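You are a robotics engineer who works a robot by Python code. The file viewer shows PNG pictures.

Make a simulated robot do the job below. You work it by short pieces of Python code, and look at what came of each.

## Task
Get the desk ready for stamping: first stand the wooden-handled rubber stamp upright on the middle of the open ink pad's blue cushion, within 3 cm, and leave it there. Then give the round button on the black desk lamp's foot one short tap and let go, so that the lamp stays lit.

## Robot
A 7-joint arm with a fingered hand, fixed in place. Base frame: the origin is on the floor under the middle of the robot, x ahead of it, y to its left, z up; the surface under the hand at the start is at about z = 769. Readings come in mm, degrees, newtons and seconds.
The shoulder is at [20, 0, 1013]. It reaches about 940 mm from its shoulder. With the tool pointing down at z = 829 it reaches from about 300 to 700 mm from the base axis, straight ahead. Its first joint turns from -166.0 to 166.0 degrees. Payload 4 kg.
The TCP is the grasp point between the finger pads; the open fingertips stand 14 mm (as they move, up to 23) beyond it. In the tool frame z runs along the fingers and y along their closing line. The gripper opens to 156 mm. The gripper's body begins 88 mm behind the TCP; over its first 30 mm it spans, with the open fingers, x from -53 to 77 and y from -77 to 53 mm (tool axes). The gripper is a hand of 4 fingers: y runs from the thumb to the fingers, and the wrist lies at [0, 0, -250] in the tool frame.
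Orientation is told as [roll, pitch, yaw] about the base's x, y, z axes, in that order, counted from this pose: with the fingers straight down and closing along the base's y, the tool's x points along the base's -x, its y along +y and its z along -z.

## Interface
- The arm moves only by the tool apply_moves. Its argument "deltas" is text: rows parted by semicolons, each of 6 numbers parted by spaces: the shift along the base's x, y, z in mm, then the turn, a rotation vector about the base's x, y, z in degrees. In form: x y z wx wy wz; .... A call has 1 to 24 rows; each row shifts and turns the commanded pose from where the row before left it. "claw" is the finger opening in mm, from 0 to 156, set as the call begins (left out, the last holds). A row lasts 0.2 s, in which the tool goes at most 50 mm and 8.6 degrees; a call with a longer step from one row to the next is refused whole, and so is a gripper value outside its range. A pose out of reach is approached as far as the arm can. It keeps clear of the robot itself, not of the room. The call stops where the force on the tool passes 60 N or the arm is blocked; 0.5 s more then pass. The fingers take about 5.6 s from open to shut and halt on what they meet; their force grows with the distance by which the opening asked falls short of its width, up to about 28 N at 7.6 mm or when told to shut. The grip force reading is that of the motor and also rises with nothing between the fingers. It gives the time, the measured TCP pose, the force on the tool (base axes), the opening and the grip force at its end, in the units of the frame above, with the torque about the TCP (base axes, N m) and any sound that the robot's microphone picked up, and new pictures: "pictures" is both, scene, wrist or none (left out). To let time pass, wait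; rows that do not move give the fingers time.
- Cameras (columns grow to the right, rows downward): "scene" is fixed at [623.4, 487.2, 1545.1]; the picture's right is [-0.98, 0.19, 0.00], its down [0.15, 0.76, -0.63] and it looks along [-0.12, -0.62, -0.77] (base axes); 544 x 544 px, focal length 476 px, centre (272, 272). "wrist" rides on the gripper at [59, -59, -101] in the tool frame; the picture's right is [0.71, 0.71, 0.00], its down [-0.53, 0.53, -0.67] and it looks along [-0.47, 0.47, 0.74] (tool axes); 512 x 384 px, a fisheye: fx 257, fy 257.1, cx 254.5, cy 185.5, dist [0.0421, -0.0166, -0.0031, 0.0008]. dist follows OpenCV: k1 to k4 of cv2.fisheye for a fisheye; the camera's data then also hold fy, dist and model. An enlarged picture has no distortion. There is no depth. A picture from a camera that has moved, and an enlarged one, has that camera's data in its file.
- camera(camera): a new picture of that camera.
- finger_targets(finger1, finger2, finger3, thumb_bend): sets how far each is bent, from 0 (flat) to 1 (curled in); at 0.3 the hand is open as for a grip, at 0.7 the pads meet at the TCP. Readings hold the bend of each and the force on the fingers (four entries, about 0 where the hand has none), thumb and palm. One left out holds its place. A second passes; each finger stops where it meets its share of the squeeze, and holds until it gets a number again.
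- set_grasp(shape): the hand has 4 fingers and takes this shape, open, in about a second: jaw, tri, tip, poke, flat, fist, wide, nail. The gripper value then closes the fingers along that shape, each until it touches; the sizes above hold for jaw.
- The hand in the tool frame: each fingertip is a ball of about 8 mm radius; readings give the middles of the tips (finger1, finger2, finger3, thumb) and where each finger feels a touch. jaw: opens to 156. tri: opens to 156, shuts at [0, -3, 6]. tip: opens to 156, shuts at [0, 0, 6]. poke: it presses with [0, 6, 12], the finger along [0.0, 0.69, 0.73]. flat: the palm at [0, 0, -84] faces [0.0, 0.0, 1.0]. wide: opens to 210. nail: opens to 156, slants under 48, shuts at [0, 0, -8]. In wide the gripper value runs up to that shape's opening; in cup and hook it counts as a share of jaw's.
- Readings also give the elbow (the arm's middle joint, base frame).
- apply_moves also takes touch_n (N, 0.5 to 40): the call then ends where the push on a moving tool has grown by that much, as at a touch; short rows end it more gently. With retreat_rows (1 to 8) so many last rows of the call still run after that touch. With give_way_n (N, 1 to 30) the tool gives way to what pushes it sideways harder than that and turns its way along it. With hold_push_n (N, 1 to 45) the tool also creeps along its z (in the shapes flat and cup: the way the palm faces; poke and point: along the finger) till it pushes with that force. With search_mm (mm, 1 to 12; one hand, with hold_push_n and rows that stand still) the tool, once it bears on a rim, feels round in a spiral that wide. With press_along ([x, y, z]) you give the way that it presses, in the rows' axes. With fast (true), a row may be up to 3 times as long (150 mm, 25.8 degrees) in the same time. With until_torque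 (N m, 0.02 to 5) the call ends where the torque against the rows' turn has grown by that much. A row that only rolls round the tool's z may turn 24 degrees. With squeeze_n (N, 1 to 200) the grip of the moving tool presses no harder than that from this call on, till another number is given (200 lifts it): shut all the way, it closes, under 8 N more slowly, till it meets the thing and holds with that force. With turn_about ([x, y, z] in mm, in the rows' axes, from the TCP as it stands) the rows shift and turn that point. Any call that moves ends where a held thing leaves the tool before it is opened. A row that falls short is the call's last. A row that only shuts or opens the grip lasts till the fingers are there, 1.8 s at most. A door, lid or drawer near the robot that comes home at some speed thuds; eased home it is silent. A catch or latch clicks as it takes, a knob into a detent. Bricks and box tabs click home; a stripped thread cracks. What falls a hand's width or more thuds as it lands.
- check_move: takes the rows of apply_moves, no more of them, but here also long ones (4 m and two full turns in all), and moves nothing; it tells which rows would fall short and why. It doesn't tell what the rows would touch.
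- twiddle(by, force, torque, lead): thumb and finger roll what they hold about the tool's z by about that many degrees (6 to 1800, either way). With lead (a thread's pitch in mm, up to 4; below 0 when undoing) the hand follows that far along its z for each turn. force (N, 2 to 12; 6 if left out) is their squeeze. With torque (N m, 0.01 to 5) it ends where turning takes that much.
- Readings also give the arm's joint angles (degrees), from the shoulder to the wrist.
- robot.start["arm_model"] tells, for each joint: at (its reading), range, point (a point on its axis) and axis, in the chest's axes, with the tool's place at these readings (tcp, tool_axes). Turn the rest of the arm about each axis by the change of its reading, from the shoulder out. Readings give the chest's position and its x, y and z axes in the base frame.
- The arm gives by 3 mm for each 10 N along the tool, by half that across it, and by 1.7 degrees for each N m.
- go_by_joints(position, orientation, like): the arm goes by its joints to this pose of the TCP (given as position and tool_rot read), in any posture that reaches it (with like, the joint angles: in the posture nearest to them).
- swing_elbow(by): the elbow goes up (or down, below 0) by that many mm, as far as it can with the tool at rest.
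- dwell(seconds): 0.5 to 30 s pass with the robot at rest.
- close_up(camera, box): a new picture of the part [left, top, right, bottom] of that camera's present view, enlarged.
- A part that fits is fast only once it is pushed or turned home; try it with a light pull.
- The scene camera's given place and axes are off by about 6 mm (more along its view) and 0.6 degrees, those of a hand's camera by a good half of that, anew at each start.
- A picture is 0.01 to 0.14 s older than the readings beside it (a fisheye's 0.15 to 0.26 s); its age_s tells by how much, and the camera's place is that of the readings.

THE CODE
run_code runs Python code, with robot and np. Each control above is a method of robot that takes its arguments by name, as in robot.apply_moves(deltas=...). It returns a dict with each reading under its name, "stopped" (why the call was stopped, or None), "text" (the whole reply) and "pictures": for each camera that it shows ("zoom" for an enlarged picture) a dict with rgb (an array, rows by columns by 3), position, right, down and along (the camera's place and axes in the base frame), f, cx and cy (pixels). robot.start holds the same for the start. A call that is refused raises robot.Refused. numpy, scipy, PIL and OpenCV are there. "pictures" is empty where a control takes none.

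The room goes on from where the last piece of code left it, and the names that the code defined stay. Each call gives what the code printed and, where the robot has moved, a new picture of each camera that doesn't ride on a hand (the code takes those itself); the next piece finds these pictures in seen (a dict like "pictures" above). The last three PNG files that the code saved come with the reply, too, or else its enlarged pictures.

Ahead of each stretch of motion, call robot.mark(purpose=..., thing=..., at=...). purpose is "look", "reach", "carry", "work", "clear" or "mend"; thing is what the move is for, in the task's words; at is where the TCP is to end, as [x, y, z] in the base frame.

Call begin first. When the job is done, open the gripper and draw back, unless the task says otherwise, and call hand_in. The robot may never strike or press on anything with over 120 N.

Request:
begin()

```text
The code runs in /workdir/runs/start0.
clock: 0.0
position: [506.4, -133.1, 981.6]
tool_rot: [0.0, 0.0, 0.0]
force: [0.2, -0.4, -0.4]
wrist_torque: [0.03, -0.04, -0.01]
gripper_width: 156.0
finger_force: 0.0
shape: jaw
bend: [0.3, 0.3, 0.3, 0.3]
finger forces: [0.0, 0.1, 0.0, 0.0, 0.0, 0.0]
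fingertips: [[86.0, 0.1, 5.5], [-0.6, 85.6, 5.8], [-86.1, -0.1, 6.6], [0.5, -86.1, 5.9]]
joint angles: [142.7, -53.1, 91.3, 88.0, -126.9, -90.1, 39.6]
elbow: [250.1, 128.8, 1207.9]
chest position: [-0.1, -0.9, 1012.8]
chest axes: [[1.0, -0.0002, 0.0], [0.0002, 1.0, 0.0], [0.0, 0.0, 1.0]]
at 0 s; pictures: scene
```

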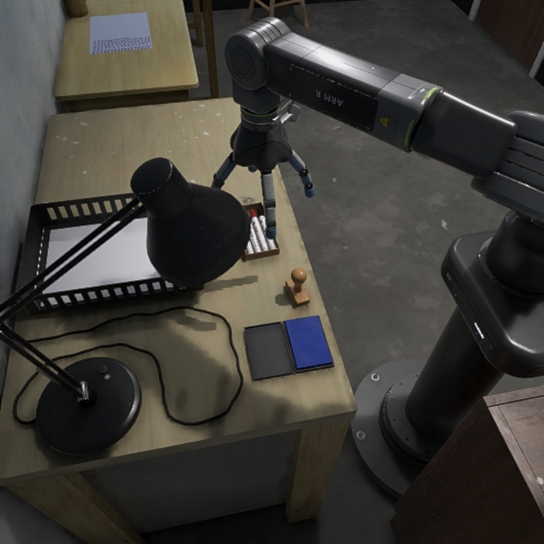

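```python
from PIL import Image
print(robot.start.keys())
print(robot.start['arm_model'])
def save(p,name,s=1):
    im=Image.fromarray(np.asarray(p['rgb']).astype('uint8'))
    if s!=1: im=im.resize((int(im.width*s),int(im.height*s)),Image.LANCZOS)
    im.save(name)
sc=robot.camera(camera='scene')['pictures']['scene']
print({k:v for k,v in sc.items() if k!='rgb'})
z1=robot.close_up(camera='scene',box=[230,250,360,380])['pictures']['zoom']; save(z1,'z1.png')
print({k:v for k,v in z1.items() if k!='rgb'}, z1['rgb'].shape)
z2=robot.close_up(camera='scene',box=[25,340,155,470])['pictures']['zoom']; save(z2,'z2.png')
w0=robot.camera(camera='wrist')['pictures']['wrist']; save(w0,'w0.png',2)
print({k:v for k,v in w0.items() if k!='rgb'})
```

```text
dict_keys(['stopped', 'text', 'clock', 'position', 'tool_rot', 'force', 'wrist_torque', 'gripper_width', 'finger_force', 'shape', 'bend', 'finger forces', 'fingertips', 'joint angles', 'elbow', 'chest position', 'chest axes', 'pictures', 'arm_model'])
{'at': [142.72, -53.11, 91.32, 88.01, -126.89, -90.1, 39.62], 'range': [[-164.0, 164.0], [-84.0, 118.0], [-147.0, 147.0], [2.0, 147.0], [-164.0, 164.0], [-115.0, 55.0], [-172.0, 172.0]], 'point': [[20.0, 0.0, -164.7], [20.0, 0.0, 0.0], [82.2, 47.3, 58.7], [250.2, 128.4, 194.8], [347.5, 57.8, 217.5], [505.7, -132.9, 218.1], [505.7, -133.0, 148.1]], 'axis': [[0.0, 0.0, -1.0], [0.6057, -0.7957, 0.0], [0.6363, 0.4845, 0.6003], [0.4636, 0.3818, -0.7996], [0.6383, -0.7698, 0.0025], [-0.7698, -0.6383, -0.0004], [0.0008, -0.0004, -1.0]], 'slides': [False, False, False, False, False, False, False], 'tcp': [505.9, -133.0, -32.2], 'tool_axes': [[-1.0, -0.0008, -0.0008], [-0.0008, 1.0, -0.0004], [0.0008, -0.0004, -1.0]]}
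{'position': array([ 623.4,  487.2, 1545.1]), 'right': array([-0.9816,  0.1912,  0.    ]), 'down': array([ 0.1481,  0.7603, -0.6324]), 'along': array([-0.1209, -0.6208, -0.7746]), 'f': 476.5, 'cx': 272.0, 'cy': 272.0, 'age_s': 0.091}
{'position': array([ 623.4,  487.2, 1545.1]), 'right': array([-0.9816,  0.1912,  0.    ]), 'down': array([ 0.1481,  0.7603, -0.6324]), 'along': array([-0.1209, -0.6208, -0.7746]), 'f': 1994.2, 'cx': 175.8, 'cy': 92.1, 'age_s': 0.091} (544, 544, 3)
{'position': array([ 447.6, -193.3, 1082.4]), 'right': array([-7.072e-01,  7.070e-01, -2.000e-04]), 'down': array([0.5267, 0.5271, 0.6669]), 'along': array([ 0.4717,  0.4715, -0.7452]), 'f': 257.0, 'cx': 254.5, 'cy': 185.5, 'fy': 257.1, 'dist': array([ 0.0421, -0.0166, -0.0031,  0.0008]), 'model': 'fisheye', 'age_s': 0.237}
at 0 s; pictures: z1.png, z2.png, w0.png
```

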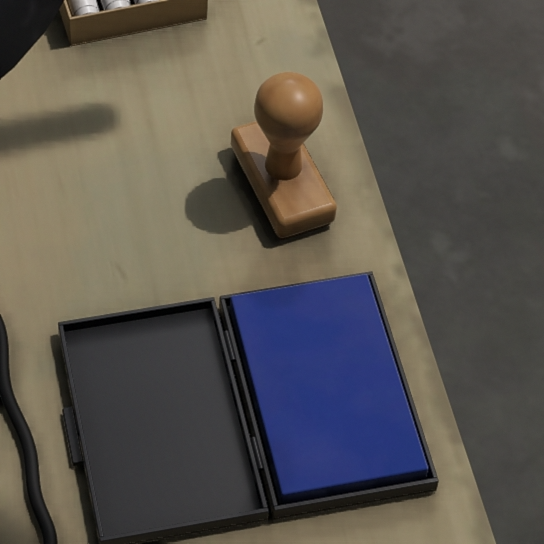

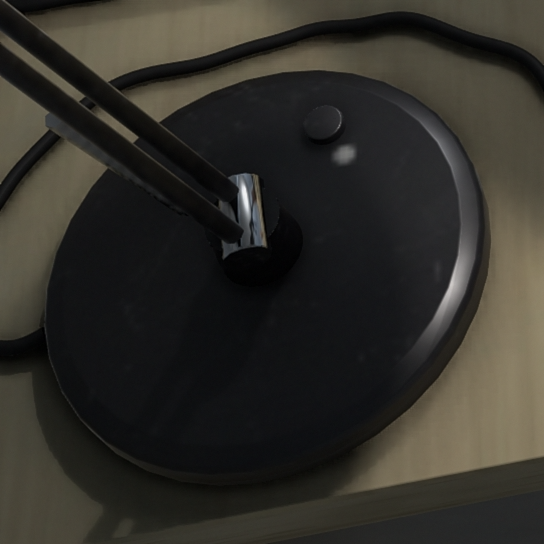

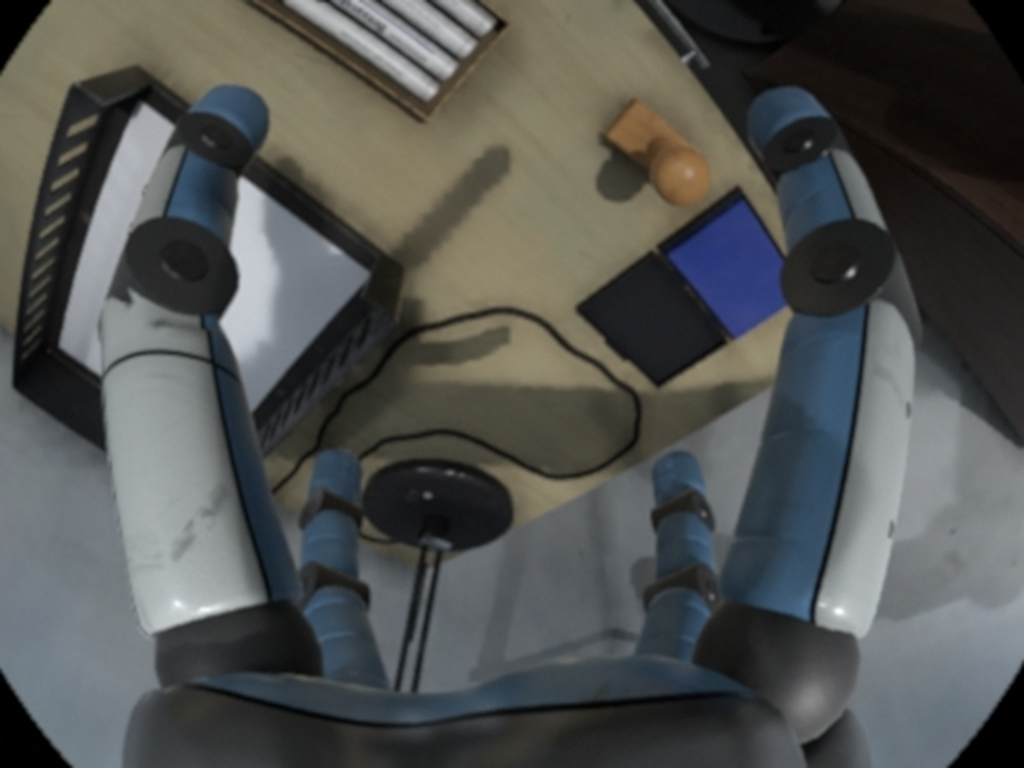

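```python
import cv2
def ray(p,u,v):
    if p.get('model')=='fisheye':
        K=np.array([[p['f'],0,p['cx']],[0,p['fy'],p['cy']],[0,0,1]])
        x,y=cv2.fisheye.undistortPoints(np.array([[[u,v]]],float),K,np.array(p['dist']))[0,0]
    else:
        x,y=(u-p['cx'])/p['f'],(v-p['cy'])/p.get('fy',p['f'])
    d=np.array(p['along'])+x*np.array(p['right'])+y*np.array(p['down'])
    return np.array(p['position'],float),d/np.linalg.norm(d)
def onz(p,u,v,z):
    o,d=ray(p,u,v); return o+d*(z-o[2])/d[2]
def tri(*obs):
    A=np.zeros((3,3));b=np.zeros(3);R=[ray(*o) for o in obs]
    for o,d in R:
        M=np.eye(3)-np.outer(d,d);A+=M;b+=M@o
    X=np.linalg.solve(A,b)
    return X.round(1),[round(float(np.linalg.norm(np.cross(X-o,d))),1) for o,d in R]
def proj(p,X):
    q=np.array(X,float)-p['position']; c=np.array([q@p['right'],q@p['down'],q@p['along']])
    if p.get('model')=='fisheye':
        r=np.hypot(c[0],c[1]);th=np.arctan2(r,c[2]);k=p['dist']
        td=th*(1+k[0]*th**2+k[1]*th**4+k[2]*th**6+k[3]*th**8)
        return np.array([p['cx']+p['f']*td*c[0]/r,p['cy']+p['fy']*td*c[1]/r])
    return np.array([p['cx']+p['f']*c[0]/c[2],p['cy']+p.get('fy',p['f'])*c[1]/c[2]])
def info(p): print({k:v for k,v in p.items() if k!='rgb'}, p['rgb'].shape)
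wz1=robot.close_up(camera='wrist',box=[280,40,410,200])['pictures']['zoom']; save(wz1,'wz1.png');info(wz1)
wz2=robot.close_up(camera='wrist',box=[170,210,270,310])['pictures']['zoom']; save(wz2,'wz2.png');info(wz2)
z3=robot.close_up(camera='scene',box=[0,130,290,420])['pictures']['zoom']; save(z3,'z3.png',1.5)
```

```text
{'position': array([ 447.6, -193.3, 1082.4]), 'right': array([-7.072e-01,  7.070e-01, -2.000e-04]), 'down': array([0.5267, 0.5271, 0.6669]), 'along': array([ 0.4717,  0.4715, -0.7452]), 'f': 652.8, 'cx': -28.2, 'cy': 470.3, 'age_s': 0.237} (512, 512, 3)
{'position': array([ 447.6, -193.3, 1082.4]), 'right': array([-7.072e-01,  7.070e-01, -2.000e-04]), 'down': array([0.5267, 0.5271, 0.6669]), 'along': array([ 0.4717,  0.4715, -0.7452]), 'f': 1152.4, 'cx': 429.4, 'cy': -110.6, 'age_s': 0.237} (512, 512, 3)
at 0 s; pictures: wz1.png, wz2.png, z3.png
```

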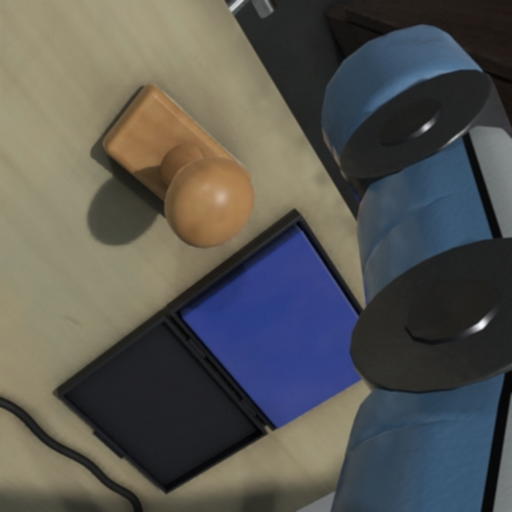

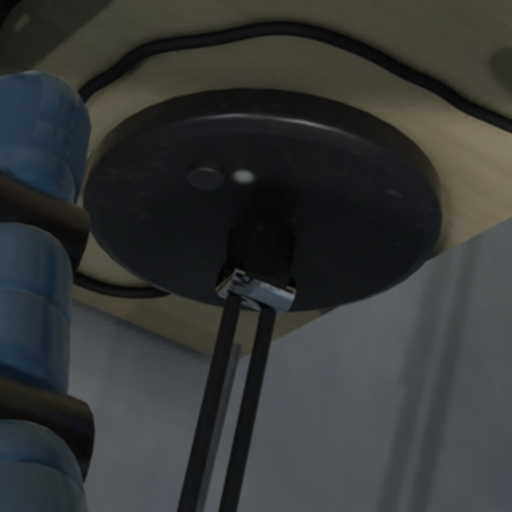

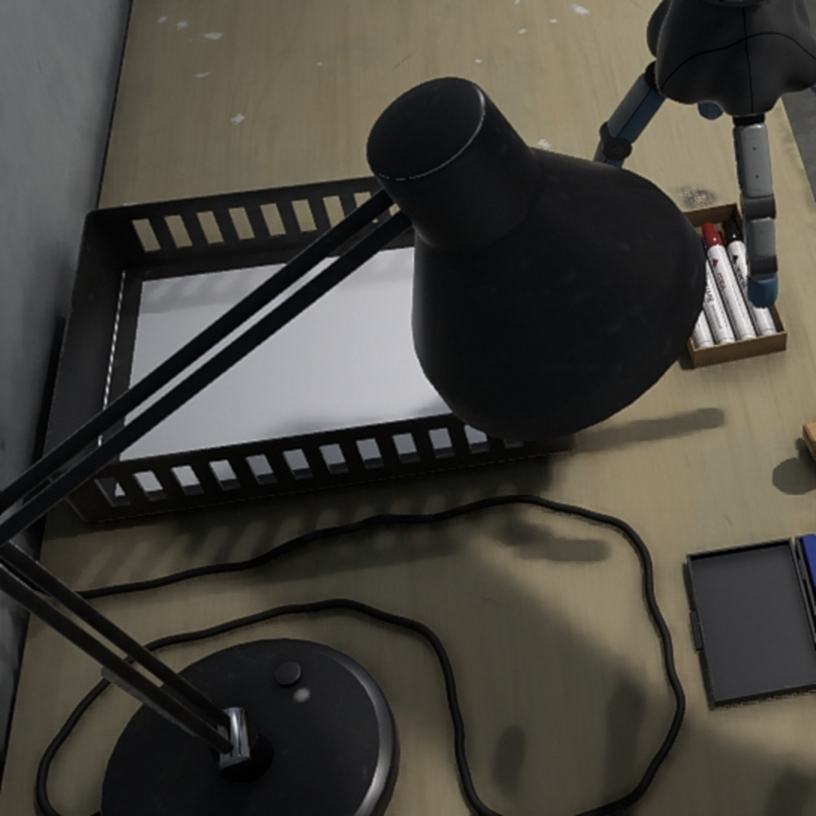

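```python
print('ball',tri((z1,288.5,105),(wz1,210,201)))
print('pad corner far right',tri((z1,372,272),(wz1,296,209)))
print('cushion far right',tri((z1,368,277),(wz1,298,225)))
print('cushion far left',tri((z1,231,297),(wz1,181,315)))
print('cushion near left',tri((z1,281,496),(wz1,277,427)))
print('lid far left',tri((z1,59,323),(wz1,55,392)))
print('lid near left',tri((z1,99,541),(wz1,167,492)))
print('button',tri((z2,323,122),(wz2,205,178)))
print('pivot',tri((z2,245,208),(wz2,256,290)))
print('stamp base top corner',tri((z1,233,130),(wz1,105,146)))
for uv in [(368,277),(231,297),(281,496),(428,470)]: print(onz(z1,*uv,781).round(1))
for uv in [(233,130),(279,225),(336,206)]: print('stampbase',onz(z1,*uv,791).round(1))
for uv in [(105,146),(151,87)]: print('stampbase w',onz(wz1,*uv,791).round(1))
for uv in [(355,410),(0,480),(265,97),(50,115)]: print('table',onz(sc,*uv,769).round(1))
```

```text
ball (array([454.4, -68.1, 829.5]), [7.8, 7.8])
pad corner far right (array([426.9,  -7.9, 773. ]), [6.9, 6.9])
cushion far right (array([430.2,  -2.8, 777.2]), [7.1, 7.1])
cushion far left (array([495. ,  -2.2, 778.1]), [7.2, 7.2])
cushion near left (array([495.3, 100.4, 778.3]), [7.0, 7.0])
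lid far left (array([574.7,  -6.7, 770.7]), [6.9, 6.9])
lid near left (array([574.1, 104.9, 773. ]), [7.8, 7.8])
button (array([835.4,  44.2, 786.8]), [6.5, 6.5])
pivot (array([855.7,  93.4, 814.2]), [7.2, 7.2])
stamp base top corner (array([473.6, -95.6, 780. ]), [7.7, 7.7])
[ 4.384e+02 -5.000e-01  7.810e+02]
[502.5  -1.9 781. ]
[502.6 100.6 781. ]
[438.  100.6 781. ]
stampbase [483.2 -88.8 791. ]
stampbase [474.  -30.1 791. ]
stampbase [445.5 -35.6 791. ]
stampbase w [465.4 -97.5 791. ]
stampbase w [ 439.5 -102.   791. ]
table [421.6 189.6 769. ]
table [995.8 193.2 769. ]
table [ 393.2 -804.8  769. ]
table [1017.6 -829.1  769. ]
at 0 s; pictures: none, as the robot has not moved
```

```python
from PIL import ImageDraw
P0=np.array(robot.start['position']);R0=np.diag([-1.,1,-1])
tips=[P0+R0@np.array(t) for t in [[86,0,6],[0,86,6],[-86,0,6],[0,-86,6]]]
def overlay(p,pts,name,s=1.5,rad=None):
    im=Image.fromarray(np.asarray(p['rgb']).astype('uint8')); im=im.resize((int(im.width*s),int(im.height*s)),Image.LANCZOS)
    d=ImageDraw.Draw(im)
    for X in pts:
        u,v=(proj(p,X)+.5)*s
        d.line([u-4,v,u+4,v],fill='red');d.line([u,v-4,u,v+4],fill='red')
        if rad:
            r=rad*p['f']/((np.array(X)-p['position'])@p['along'] if p.get('model')!='fisheye' else np.linalg.norm(np.array(X)-p['position']))*s
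            d.ellipse([u-r,v-r,u+r,v+r],outline='yellow')
    im.save(name)
z4=robot.close_up(camera='scene',box=[200,125,325,250])['pictures']['zoom']
overlay(z4,tips,'z4.png',2,8)
overlay(w0,tips,'w0o.png',2,8)
print([proj(z4,t).round(1)*2 for t in tips])
print([proj(w0,t).round(1)*2 for t in tips])
```

```text
[array([1019.8,  589.4]), array([693.4, 945.2]), array([186. , 699.4]), array([532.8, 378.2])]
[array([789.2, 126.8]), array([681.2, 473.6]), array([342. , 473.6]), array([236.4, 125.4])]
at 0 s; pictures: z4.png, w0o.png
```

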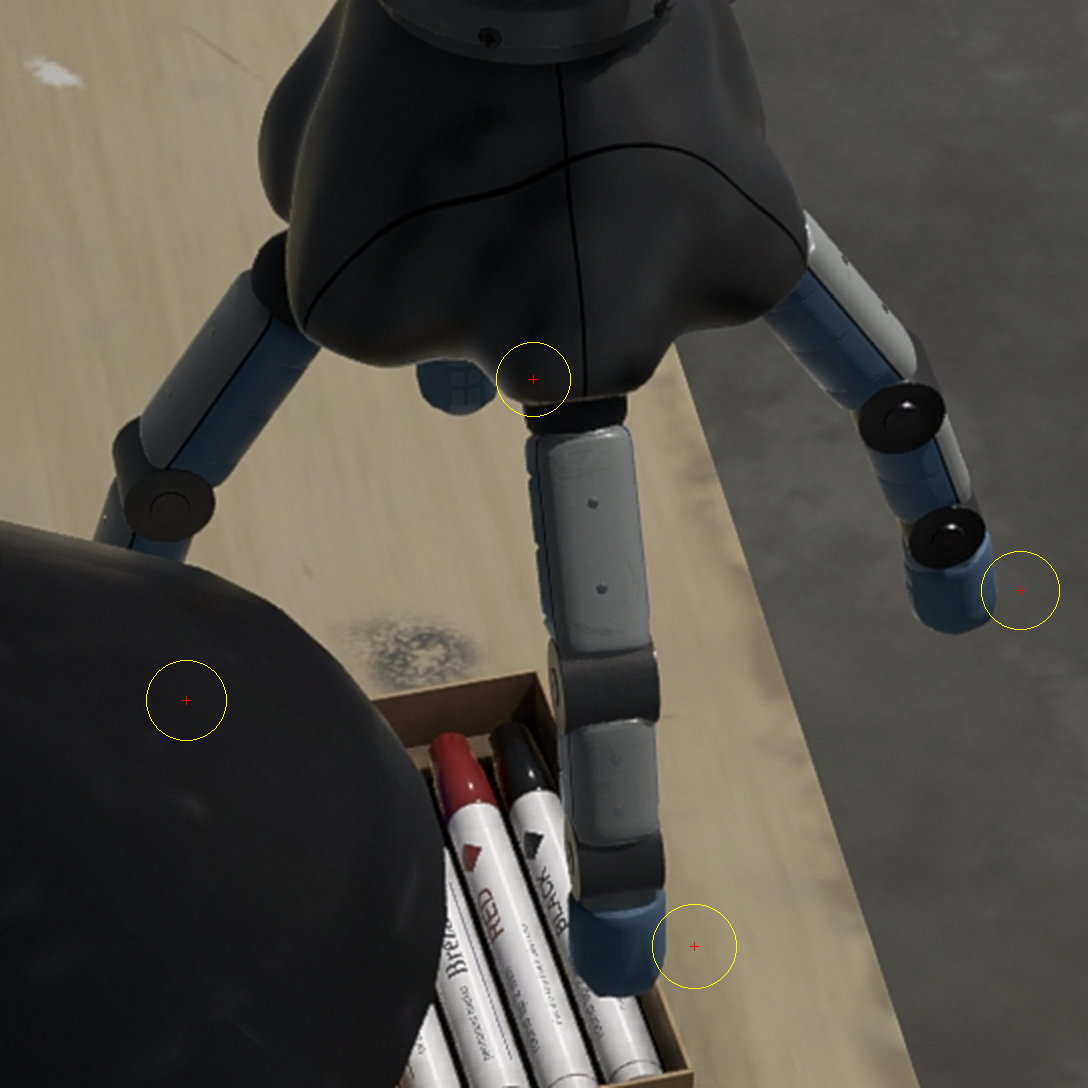

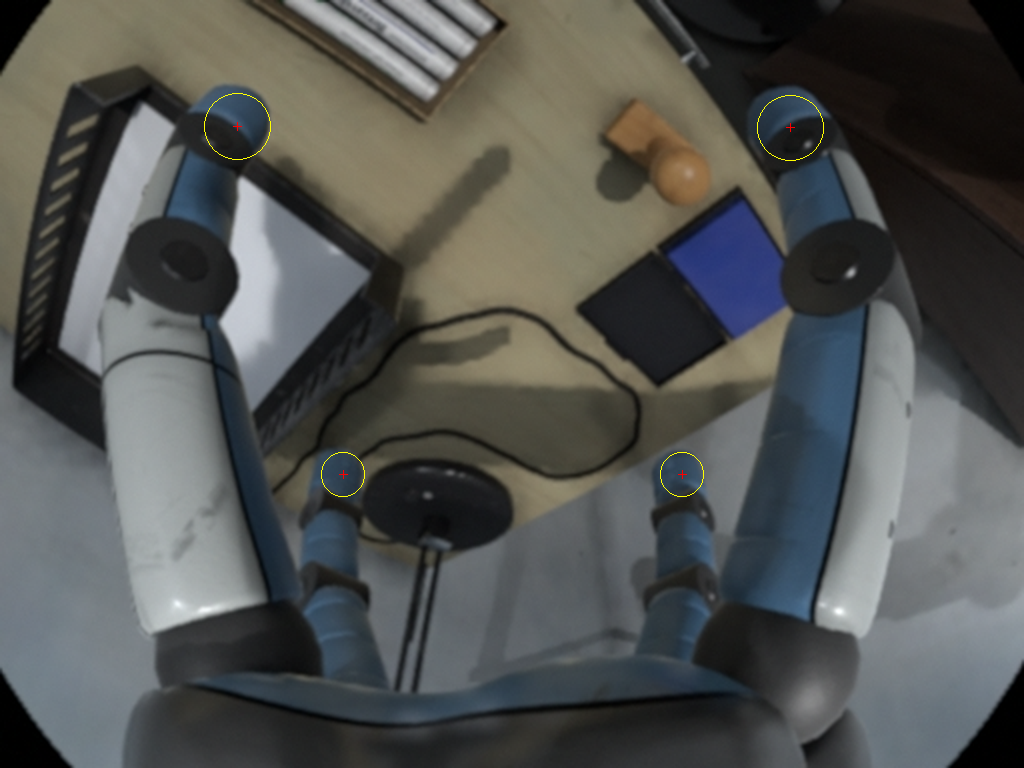

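```python
from scipy.optimize import least_squares
from scipy.spatial.transform import Rotation as Rot
def corr(p,c):
    # c: shift (camera axes) and small turn (camera axes, deg)
    A=np.array([p['right'],p['down'],p['along']],float).T
    q=dict(p); q['position']=np.array(p['position'])+A@c[:3]
    B=A@Rot.from_rotvec(np.radians(c[3:6])).as_matrix()
    q['right'],q['down'],q['along']=B.T
    return q
pts={'ball':[('s',z1,288.5,105),('w',wz1,210,201)],
'c_fr':[('s',z1,368,277),('w',wz1,298,225)],
'c_fl':[('s',z1,231,297),('w',wz1,181,315)],
'c_nl':[('s',z1,281,496),('w',wz1,277,427)],
'l_fl':[('s',z1,59,323),('w',wz1,56,394)],
'l_nl':[('s',z1,99,541),('w',wz1,167,492)],
'button':[('s',z2,323,122),('w',wz2,205,178)],
}
known=[('s',z4,952/2,592/2,tips[0]),('s',z4,617/2,952/2,tips[1]),('s',z4,456/2,378/2,tips[3]),
('w',w0,784/2,124/2,tips[0]),('w',w0,678/2,474/2,tips[1]),('w',w0,337/2,473/2,tips[2]),('w',w0,232/2,122/2,tips[3])]
def BA():
    names=list(pts)
    x0=np.r_[np.zeros(12),np.concatenate([tri(*[o[1:] for o in pts[n]])[0] for n in names])]
    def res(x):
        C={'s':x[:6],'w':x[6:12]}
        r=[x[:3]/np.array([5,5,8]),x[3:6]/0.5,x[6:9]/2.5,x[9:12]/0.3]
        def e(k,p,u,v,X,s):
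            o,d=ray(corr(p,C[k]),u,v); return np.cross(X-o,d)/s
        for i,n in enumerate(names):
            for o in pts[n]: r.append(e(*o,x[12+3*i:15+3*i],0.7))
        for o in known: r.append(e(*o,1.2))
        return np.concatenate(r)
    s=least_squares(res,x0)
    print('cost',s.cost,'scene',s.x[:6].round(2),'wrist',s.x[6:12].round(2))
    out={n:s.x[12+3*i:15+3*i] for i,n in enumerate(names)}
    for n in out: print(n,out[n].round(1))
    return s.x[:6],s.x[6:12],out
CS,CW,PT=BA()
S=lambda p:corr(p,CS); W=lambda p:corr(p,CW)
for uv in [(368,277),(231,297),(281,496),(428,470)]: print(onz(S(z1),*uv,PT['c_fr'][2]).round(1))
print('base corner',tri((S(z1),233,130),(W(wz1),105,146)))
for uv in [(281,239),(331,227)]: print('stamp bottom',onz(S(z1),*uv,769).round(1))
for uv in [(272,521),(437,492)]: print('pad bottom',onz(S(z1),*uv,769).round(1))
print('ball dia', 69/z1['f']*((PT['ball']-S(z1)['position'])@z1['along']))
z5=robot.close_up(camera='scene',box=[270,260,325,315])['pictures']['zoom']; save(z5,'z5.png',1.5); info(z5)
```

```text
cost 4.869473679185089 scene [ 5.83 -0.23  7.83  0.09  0.64 -0.11] wrist [ 1.27  0.36  0.14 -0.01  0.01  0.06]
ball [446.4 -66.2 831.9]
c_fr [422.4  -1.2 779.8]
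c_fl [486.6  -1.3 781.8]
c_nl [487.3 100.4 781.8]
l_fl [565.1  -5.7 776.7]
l_nl [565. 104. 777.]
button [820.2  42.2 791.6]
[422.   -1.2 779.8]
[486.   -2.5 779.8]
[486.7  99.5 779.8]
[422.3  99.5 779.8]
base corner (array([465.2, -93.7, 783.7]), [0.0, 0.0])
stamp bottom [454.  -36.8 769. ]
stamp bottom [429.2 -39.  769. ]
pad bottom [491.3 104.7 769. ]
pad bottom [418.6 105.  769. ]
ball dia 31.472837517561583
{'position': array([ 623.4,  487.2, 1545.1]), 'right': array([-0.9816,  0.1912,  0.    ]), 'down': array([ 0.1481,  0.7603, -0.6324]), 'along': array([-0.1209, -0.6208, -0.7746]), 'f': 4713.5, 'cx': 19.8, 'cy': 118.7, 'age_s': 0.091} (544, 544, 3)
at 0 s; pictures: z5.png
```

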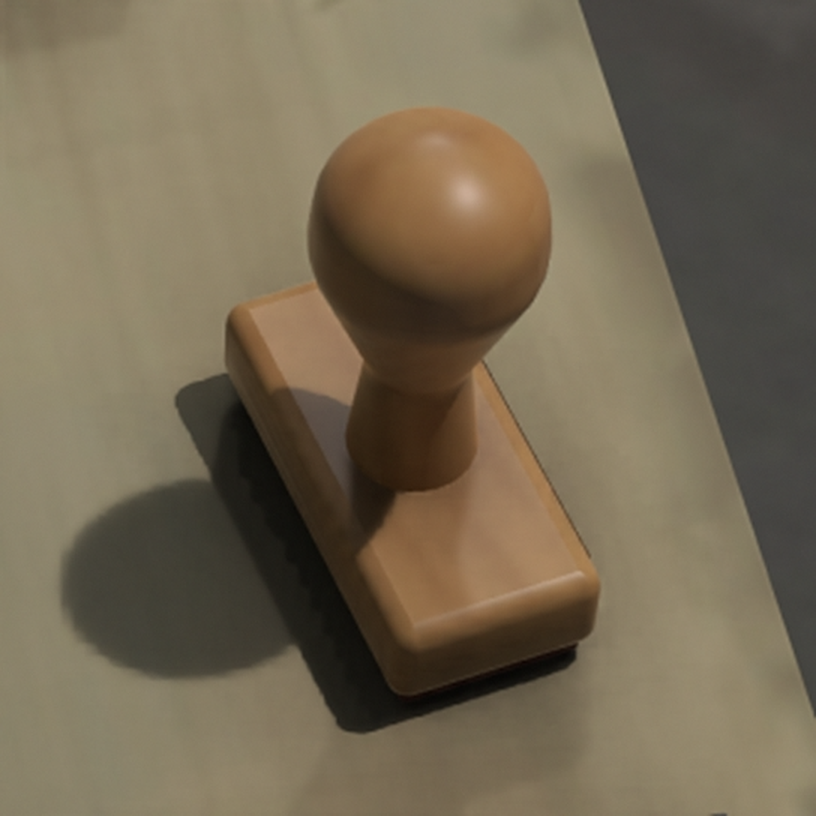

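```python
def plane(p,a,b):
    o,d1=ray(p,*a);_,d2=ray(p,*b);n=np.cross(d1,d2);n/=np.linalg.norm(n);return n,n@o
def line(p1,p2,z):
    d=np.cross(p1[0],p2[0]);d/=np.linalg.norm(d);d*=np.sign(d[2])
    X=np.linalg.solve(np.array([p1[0],p2[0],[0,0,1]]),[p1[1],p2[1],z]);return X,d
LA=line(plane(S(z2),(235,192),(0,12)),plane(W(wz2),(235,295),(188,512)),820)
LB=line(plane(S(z2),(238,235),(0,58)),plane(W(wz2),(268,310),(230,512)),820)
print(LA,LB)
print(tri((S(z2),245,212),(W(wz2),256,290)))
z6=robot.close_up(camera='scene',box=[115,145,265,295])['pictures']['zoom']
a=np.asarray(z6['rgb']).astype(float);Image.fromarray((255*(a/255)**0.5).astype('uint8')).resize((1088,1088),Image.LANCZOS).save('z6.png')
z7=robot.close_up(camera='scene',box=[0,280,140,420])['pictures']['zoom']
a=np.asarray(z7['rgb']).astype(float);Image.fromarray((255*(a/255)**0.5).astype('uint8')).resize((1088,1088),Image.LANCZOS).save('z7.png')
save(sc,'sc.png',2)
```

```text
(array([844.93114632,  83.47671769, 820.        ]), array([0.18901429, 0.0336439 , 0.98139782])) (array([843.45400623, 101.42929491, 820.        ]), array([0.1796127 , 0.03754464, 0.98302069]))
(array([841.5,  91.3, 817.2]), [0.7, 0.7])
at 0 s; pictures: z6.png, z7.png, sc.png
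```

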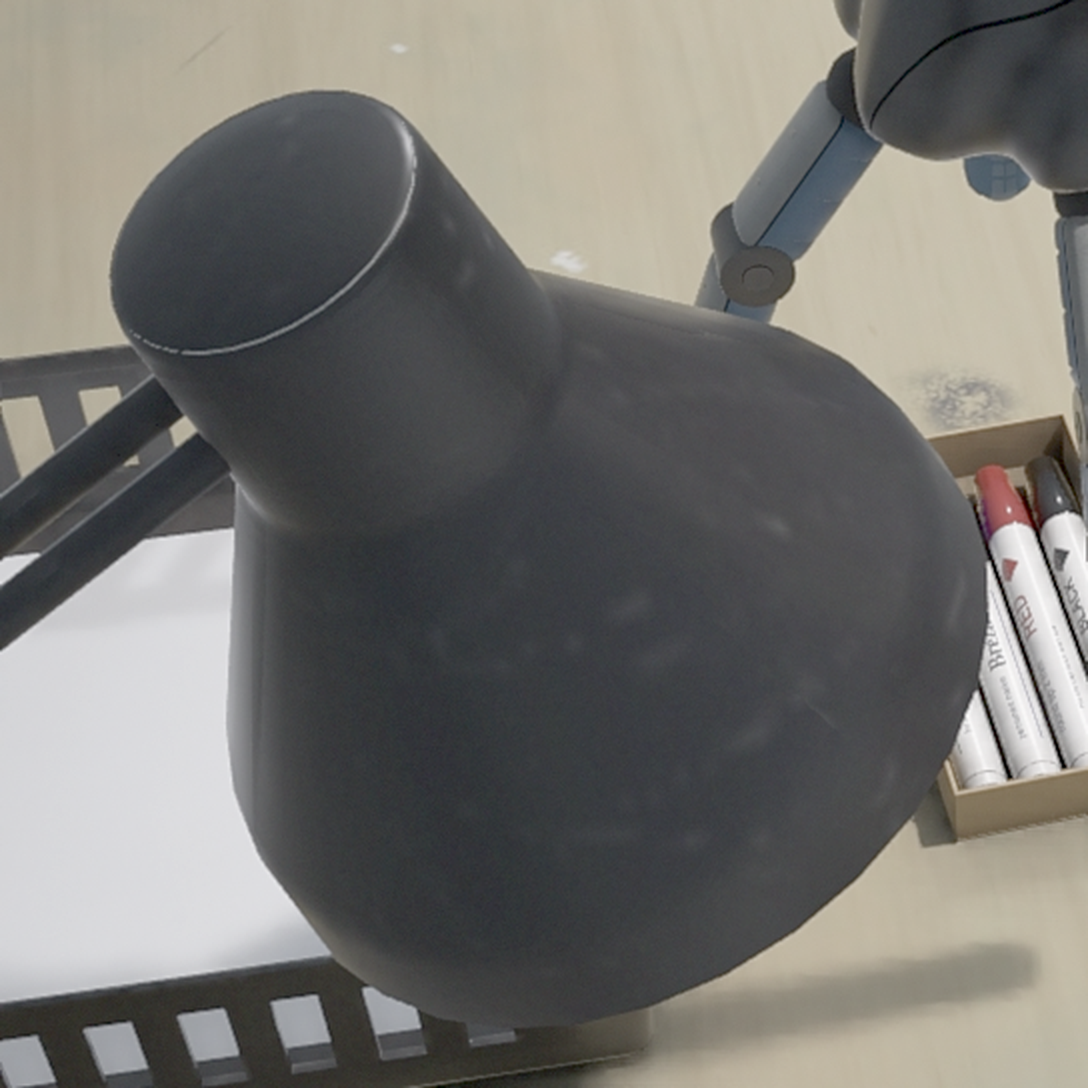

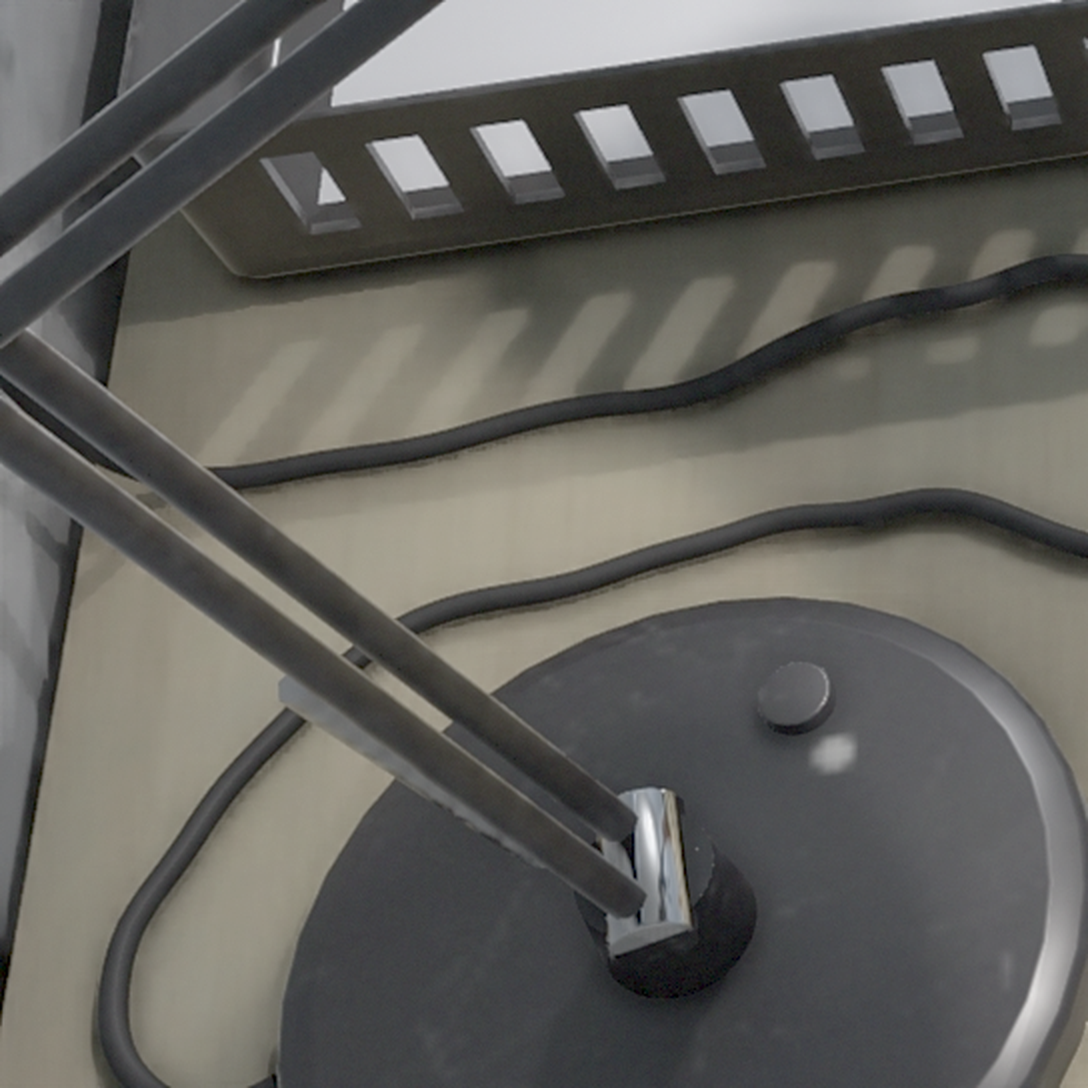

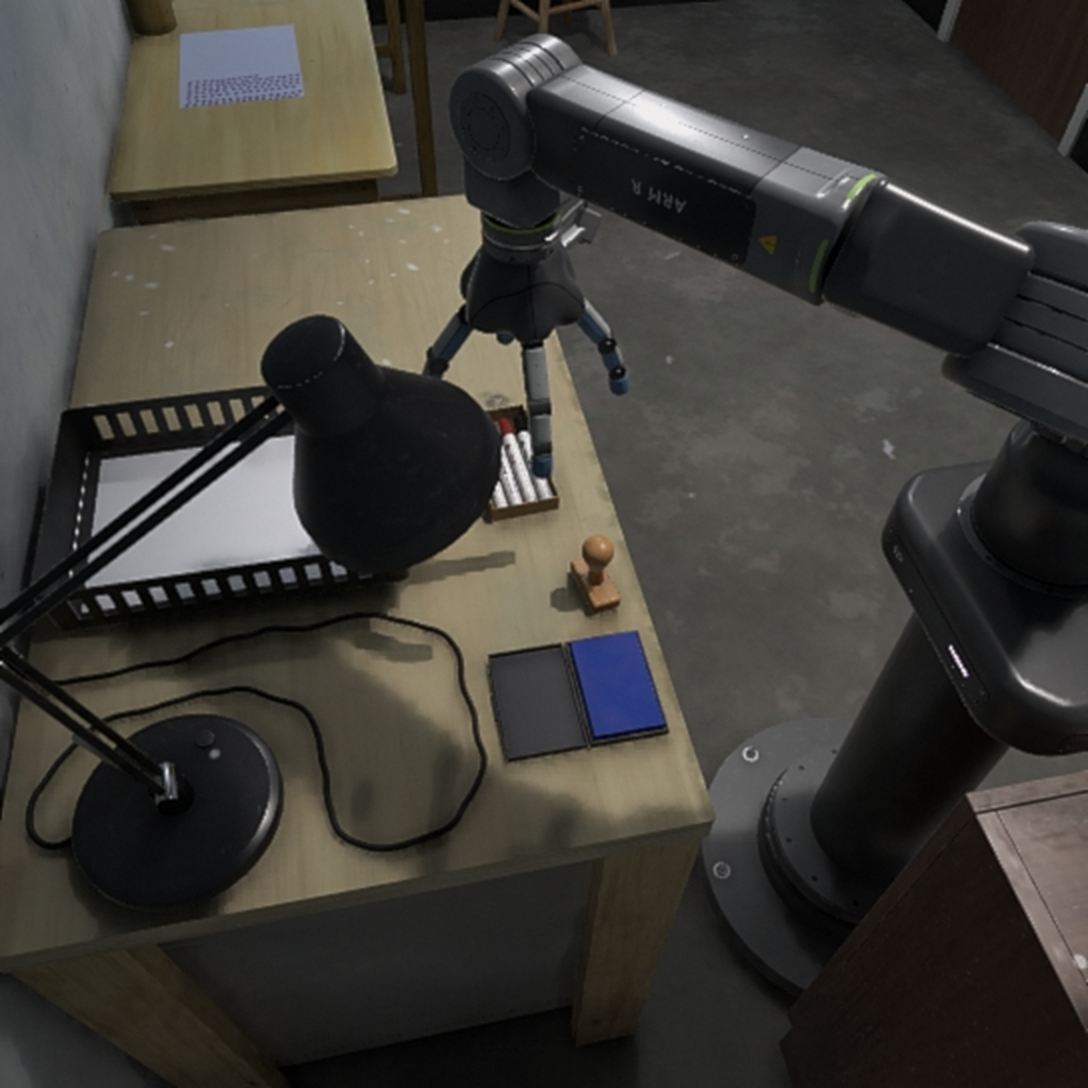

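```python
a=onz(S(z7),682/2,797/2,817);b=onz(S(z7),696/2,932/2,817);print(a,b,np.degrees(np.arctan2(*(b-a)[[0,1]])))
a=onz(S(z7),648/2,790/2,825);b=onz(S(z7),660/2,922/2,825);print(a,b,np.degrees(np.arctan2(*(b-a)[[0,1]])))
a=onz(W(wz2),236,270,817);b=onz(W(wz2),296,291,817);print(a,b,np.degrees(np.arctan2(*(b-a)[[0,1]])))
piv=np.array([843,92,818.])
for ang in [0,5,8,11,14]:
    n=np.array([-np.sin(np.radians(ang)),np.cos(np.radians(ang)),0])
    def onp(p,u,v):
        o,d=ray(p,u,v);return o+d*((piv-o)@n)/(d@n)
    top=onp(S(z6),263/2,222/2);rim=onp(S(z6),605/2,670/2);el=onp(S(z7),-30/2,330/2)
    dist=(rim-sc['position'])@sc['along']
    print(ang,'top',top.round(),'rim c',rim.round(),'rim dia',round(790/2/z6['f']*dist),'elbow',el.round())
# tray
for uv in [(58,627),(405,575)]: print('tray bottom',onz(S(sc),uv[0]/2,uv[1]/2,769).round())
print('button dia',70/2/z7['f']*((PT['button']-sc['position'])@sc['along']))
print(onz(W(w0),385/2,255/2,790),onz(W(w0),403/2,268/2,769))
```

```text
[836.07012233  77.33758703 817.        ] [831.9621106  108.89332348 817.        ] -7.41720722339293
[840.64939674  78.84578932 825.        ] [836.83984879 109.41602831 825.        ] -7.103365242929305
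[833.67082702  74.35504681 817.        ] [828.78053189 104.73190948 817.        ] -9.145435608214964
0 top [ 658.   92. 1231.] rim c [ 622.   92. 1135.] rim dia 129 elbow [ 887.   92. 1032.]
5 top [ 660.   76. 1219.] rim c [ 622.   73. 1115.] rim dia 135 elbow [ 884.   96. 1037.]
8 top [ 661.   66. 1211.] rim c [ 622.   61. 1103.] rim dia 139 elbow [ 883.   98. 1039.]
11 top [ 662.   57. 1204.] rim c [ 622.   49. 1090.] rim dia 143 elbow [ 882.  100. 1042.]
14 top [ 663.   47. 1196.] rim c [ 622.   37. 1078.] rim dia 147 elbow [ 880.  101. 1044.]
tray bottom [ 968. -121.  769.]
tray bottom [ 632. -121.  769.]
button dia 15.803680481076237
[ 617.4424819  -136.05575961  790.        ] [ 629.21310393 -116.03900589  769.        ]
at 0 s; pictures: none, as the robot has not moved
```

```python
last=robot.start
def Rtool(r): return Rot.from_euler('xyz',r['tool_rot'],degrees=True).as_matrix()@R0
def fmt(rows): return '; '.join(' '.join('%.2f'%v for v in r) for r in rows)
def ease(n):
    t=np.linspace(0,1,n+1);return t*t*(3-2*t)
def bez(P,s):
    P=[np.array(p,float) for p in P]
    while len(P)>1: P=[(1-s)*a+s*b for a,b in zip(P[:-1],P[1:])]
    return P[0]
def rows_for(P,n,rv=(0,0,0)):
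    s=ease(n);X=np.array([bez(P,k) for k in s])
    return np.c_[np.diff(X,axis=0),np.outer(np.diff(s),rv)]
def go(rows,**k):
    global last
    last=robot.apply_moves(deltas=fmt(rows),**k);print(last['text']);return last
ball=PT['ball'].copy()
pre=np.array([ball[0],ball[1],885])
rows=rows_for([last['position'],[ball[0],ball[1],950],pre],16)
print(robot.check_move(deltas=fmt(rows)))
robot.mark(purpose='reach',thing='wooden-handled rubber stamp',at=[float(ball[0]),float(ball[1]),833.])
r=go(rows,claw=64,pictures='wrist')
w1=r['pictures']['wrist'];overlay(W(w1),[ball],'w1.png',2,15.7)
```

```text
{'stopped': None, 'text': 'every row is in reach\nfingertips at the last pose, as now bent (base frame): [[360.0, -66.0, 878.0], [446.0, 20.0, 878.0], [532.0, -66.0, 878.0], [446.0, -152.0, 878.0]]', 'every row is in reach': '', 'fingertips at the last pose, as now bent (base frame)': [[360.0, -66.0, 878.0], [446.0, 20.0, 878.0], [532.0, -66.0, 878.0], [446.0, -152.0, 878.0]], 'pictures': {}}
clock: 3.6
position: [447.2, -66.0, 883.0]
tool_rot: [0.0, -0.1, 0.0]
force: [-0.5, -0.1, -0.3]
wrist_torque: [-0.01, -0.03, -0.02]
gripper_width: 63.9
finger_force: 0.0
shape: jaw
bend: [0.54, 0.54, 0.54, 0.53]
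finger forces: [0.1, 0.1, 0.1, 0.0, 0.0, 0.0]
fingertips: [[40.3, 0.3, 5.8], [-0.2, 39.4, 6.3], [-39.7, 0.2, 6.1], [-0.7, -39.7, 5.8]]
joint angles: [124.5, -56.2, 90.5, 112.2, -121.7, -77.4, 37.0]
elbow: [204.9, 201.0, 1194.6]
joints allow a turn about the tool's z of: [140.0, -240.0]
chest position: [-0.1, -0.9, 1012.8]
chest axes: [[1.0, 0.0, 0.0], [0.0, 1.0, 0.0], [0.0, 0.0, 1.0]]
at 4 s; pictures: scene, w1.png
```

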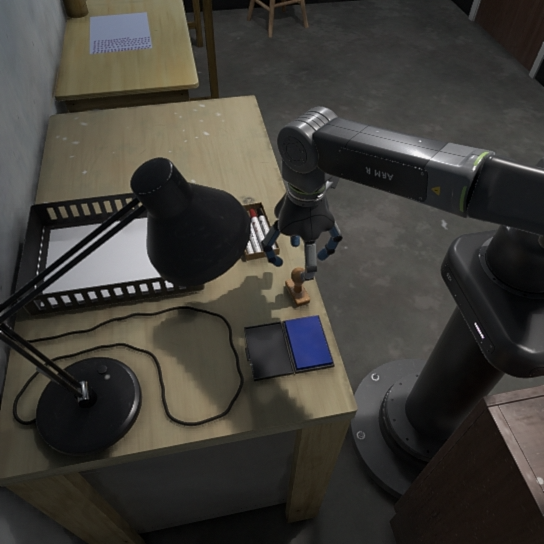

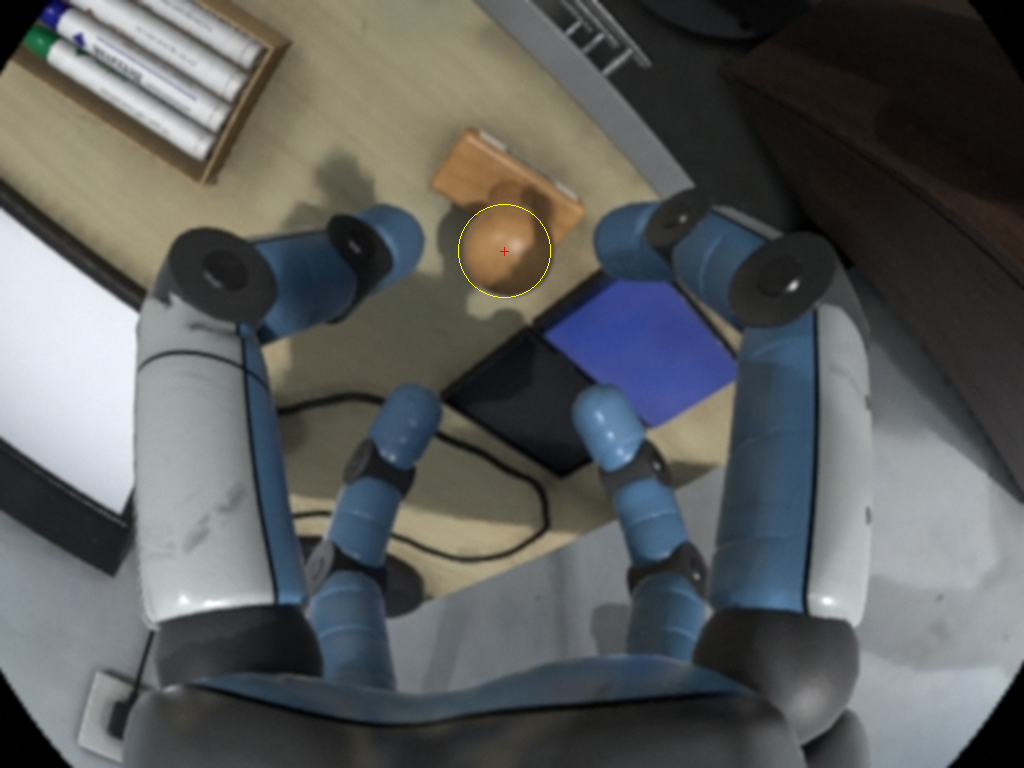

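```python
wz3=robot.close_up(camera='wrist',box=[200,55,310,165])['pictures']['zoom']; overlay(W(wz3),[ball],'wz3.png',2,15.7); info(wz3)
z8=robot.close_up(camera='scene',box=[255,220,350,315])['pictures']['zoom']
tips1=[np.array(last['position'])+Rtool(last)@np.array(t) for t in last['fingertips']]
overlay(S(z8),tips1+[ball],'z8.png',2,8)
```

```text
{'position': array([ 386.7, -125.1,  985.6]), 'right': array([-7.078e-01,  7.064e-01, -6.000e-04]), 'down': array([0.5253, 0.5269, 0.6681]), 'along': array([ 0.4722,  0.4726, -0.7441]), 'f': 1069.9, 'cx': 253.4, 'cy': 597.3, 'age_s': 0.24} (512, 512, 3)
at 4 s; pictures: wz3.png, z8.png
```

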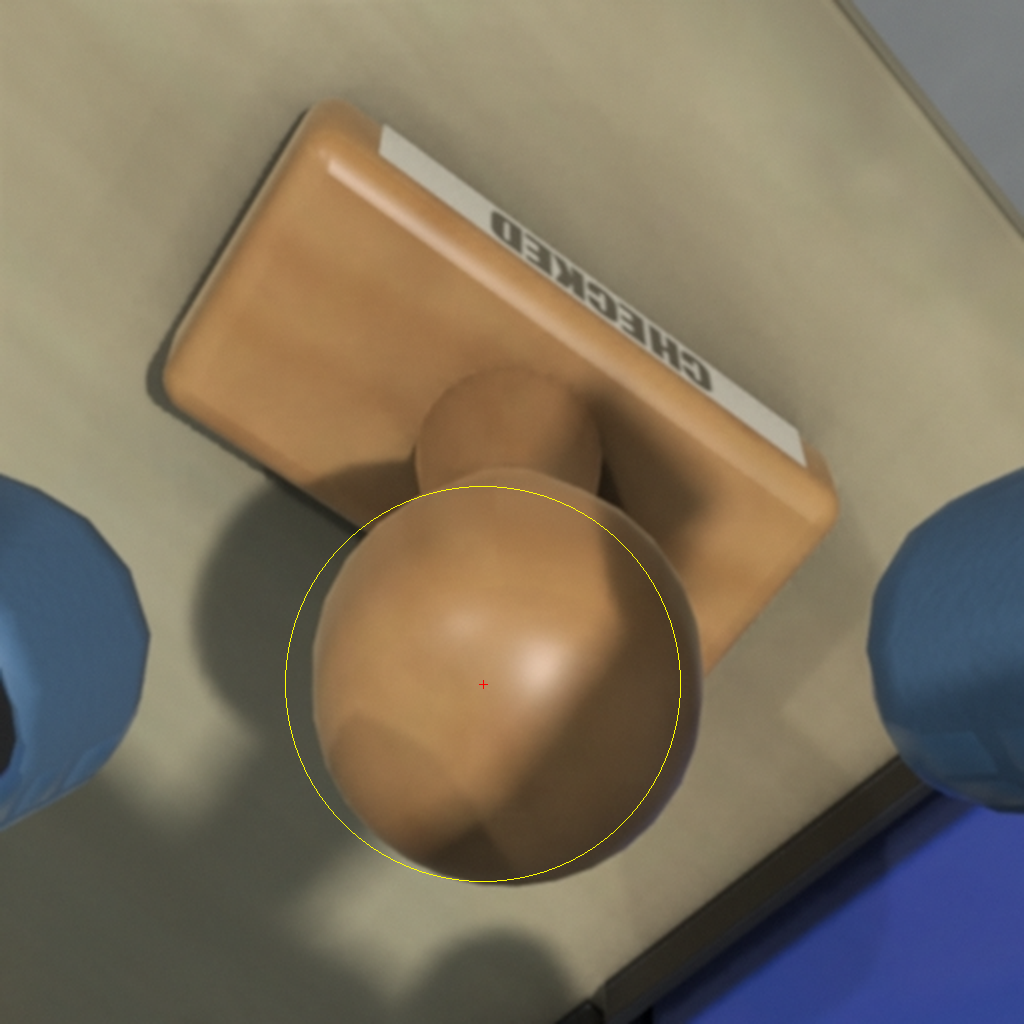

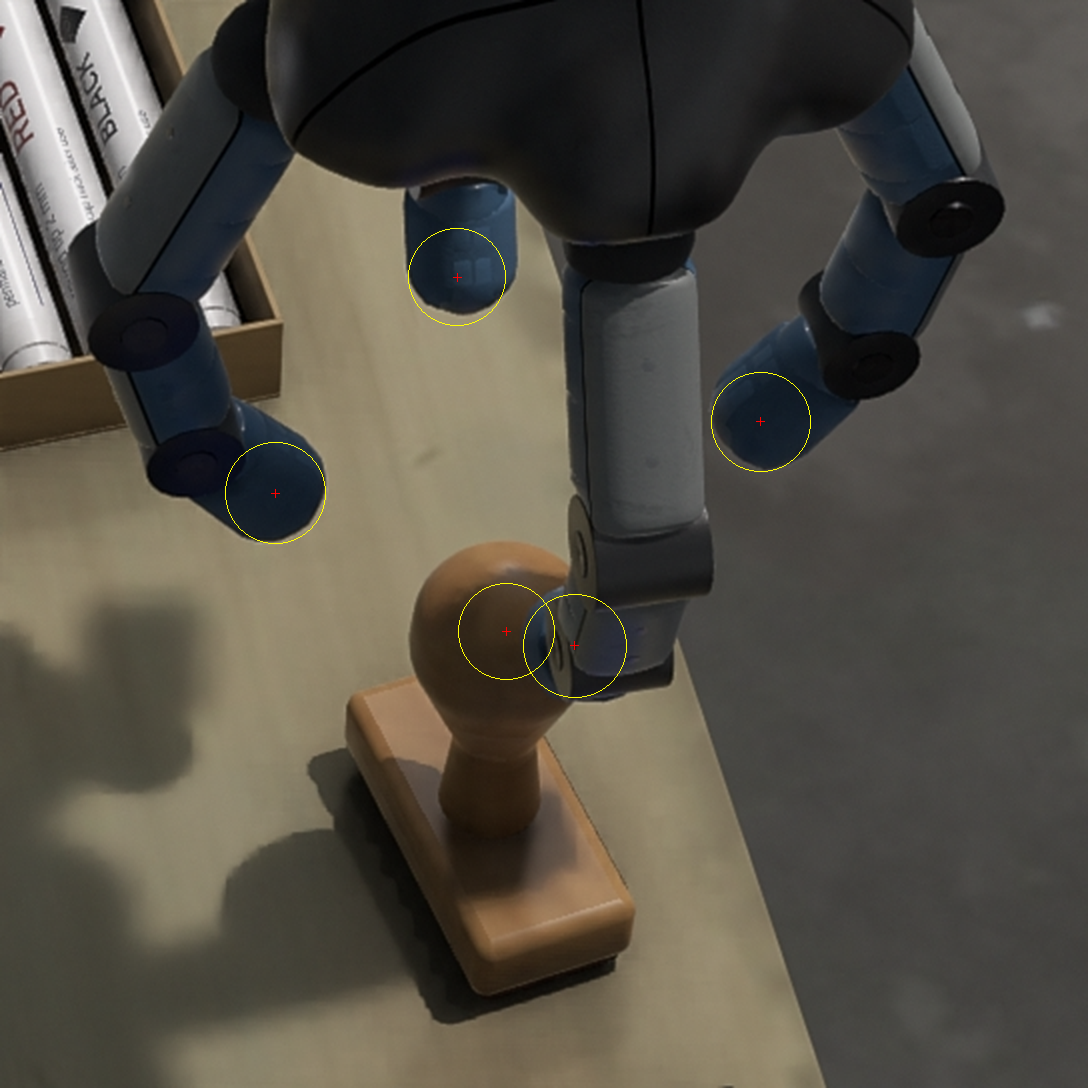

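```python
g=np.array([445.8,-65.5,833.])
robot.mark(purpose='reach',thing='wooden-handled rubber stamp',at=g.tolist())
r=go(rows_for([pre,g],6),claw=48)
r=go(np.zeros((2,6)),claw=0,squeeze_n=10,pictures='wrist')
save(r['pictures']['wrist'],'w2.png',2)
z9=robot.close_up(camera='scene',box=[255,230,350,325])['pictures']['zoom'];save(z9,'z9.png',1.5)
```

```text
clock: 5.2
position: [445.9, -64.8, 832.6]
tool_rot: [0.0, 0.0, 0.0]
force: [1.0, 0.2, -0.1]
wrist_torque: [0.01, 0.02, 0.01]
gripper_width: 48.3
finger_force: 0.1
shape: jaw
bend: [0.58, 0.58, 0.58, 0.58]
finger forces: [0.0, 0.0, 0.0, 0.0, 0.0, 0.0]
fingertips: [[32.1, 0.4, 5.6], [0.3, 32.8, 6.0], [-31.6, -0.1, 5.8], [0.3, -32.1, 6.0]]
joint angles: [126.2, -59.0, 96.5, 114.8, -116.7, -72.3, 35.0]
elbow: [218.8, 205.3, 1178.2]
joints allow a turn about the tool's z of: [140.0, -240.0]
chest position: [-0.1, -0.9, 1012.8]
chest axes: [[1.0, 0.0, 0.0], [0.0, 1.0, 0.0], [0.0, 0.0, 1.0]]
clock: 7.0
position: [445.8, -64.9, 832.1]
tool_rot: [0.0, 0.0, 0.0]
force: [-1.6, -0.1, -0.2]
mean force: [0.13, -0.29, 0.02]
wrist_torque: [0.01, 0.01, 0.02]
gripper_width: 25.4
finger_force: 6.8
shape: jaw
bend: [0.64, 0.63, 0.64, 0.64]
finger forces: [5.2, 6.2, 5.8, 0.1, 6.0, 0.0]
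fingertips: [[20.3, 0.1, 5.7], [0.4, 21.5, 6.5], [-21.1, -0.2, 6.0], [-0.2, -19.1, 5.9]]
touch: [[16.1, -0.2, 4.3], [-0.1, 15.8, 3.8], [-17.0, -0.1, 3.7], [0.2, -14.9, 4.5]]
joint angles: [126.2, -59.0, 96.5, 114.8, -116.6, -72.2, 34.9]
elbow: [218.8, 205.3, 1178.2]
joints allow a turn about the tool's z of: [140.0, -240.0]
chest position: [-0.1, -0.9, 1012.8]
chest axes: [[1.0, 0.0, 0.0], [0.0, 1.0, 0.0], [0.0, 0.0, 1.0]]
at 7 s; pictures: scene, w2.png, z9.png
```

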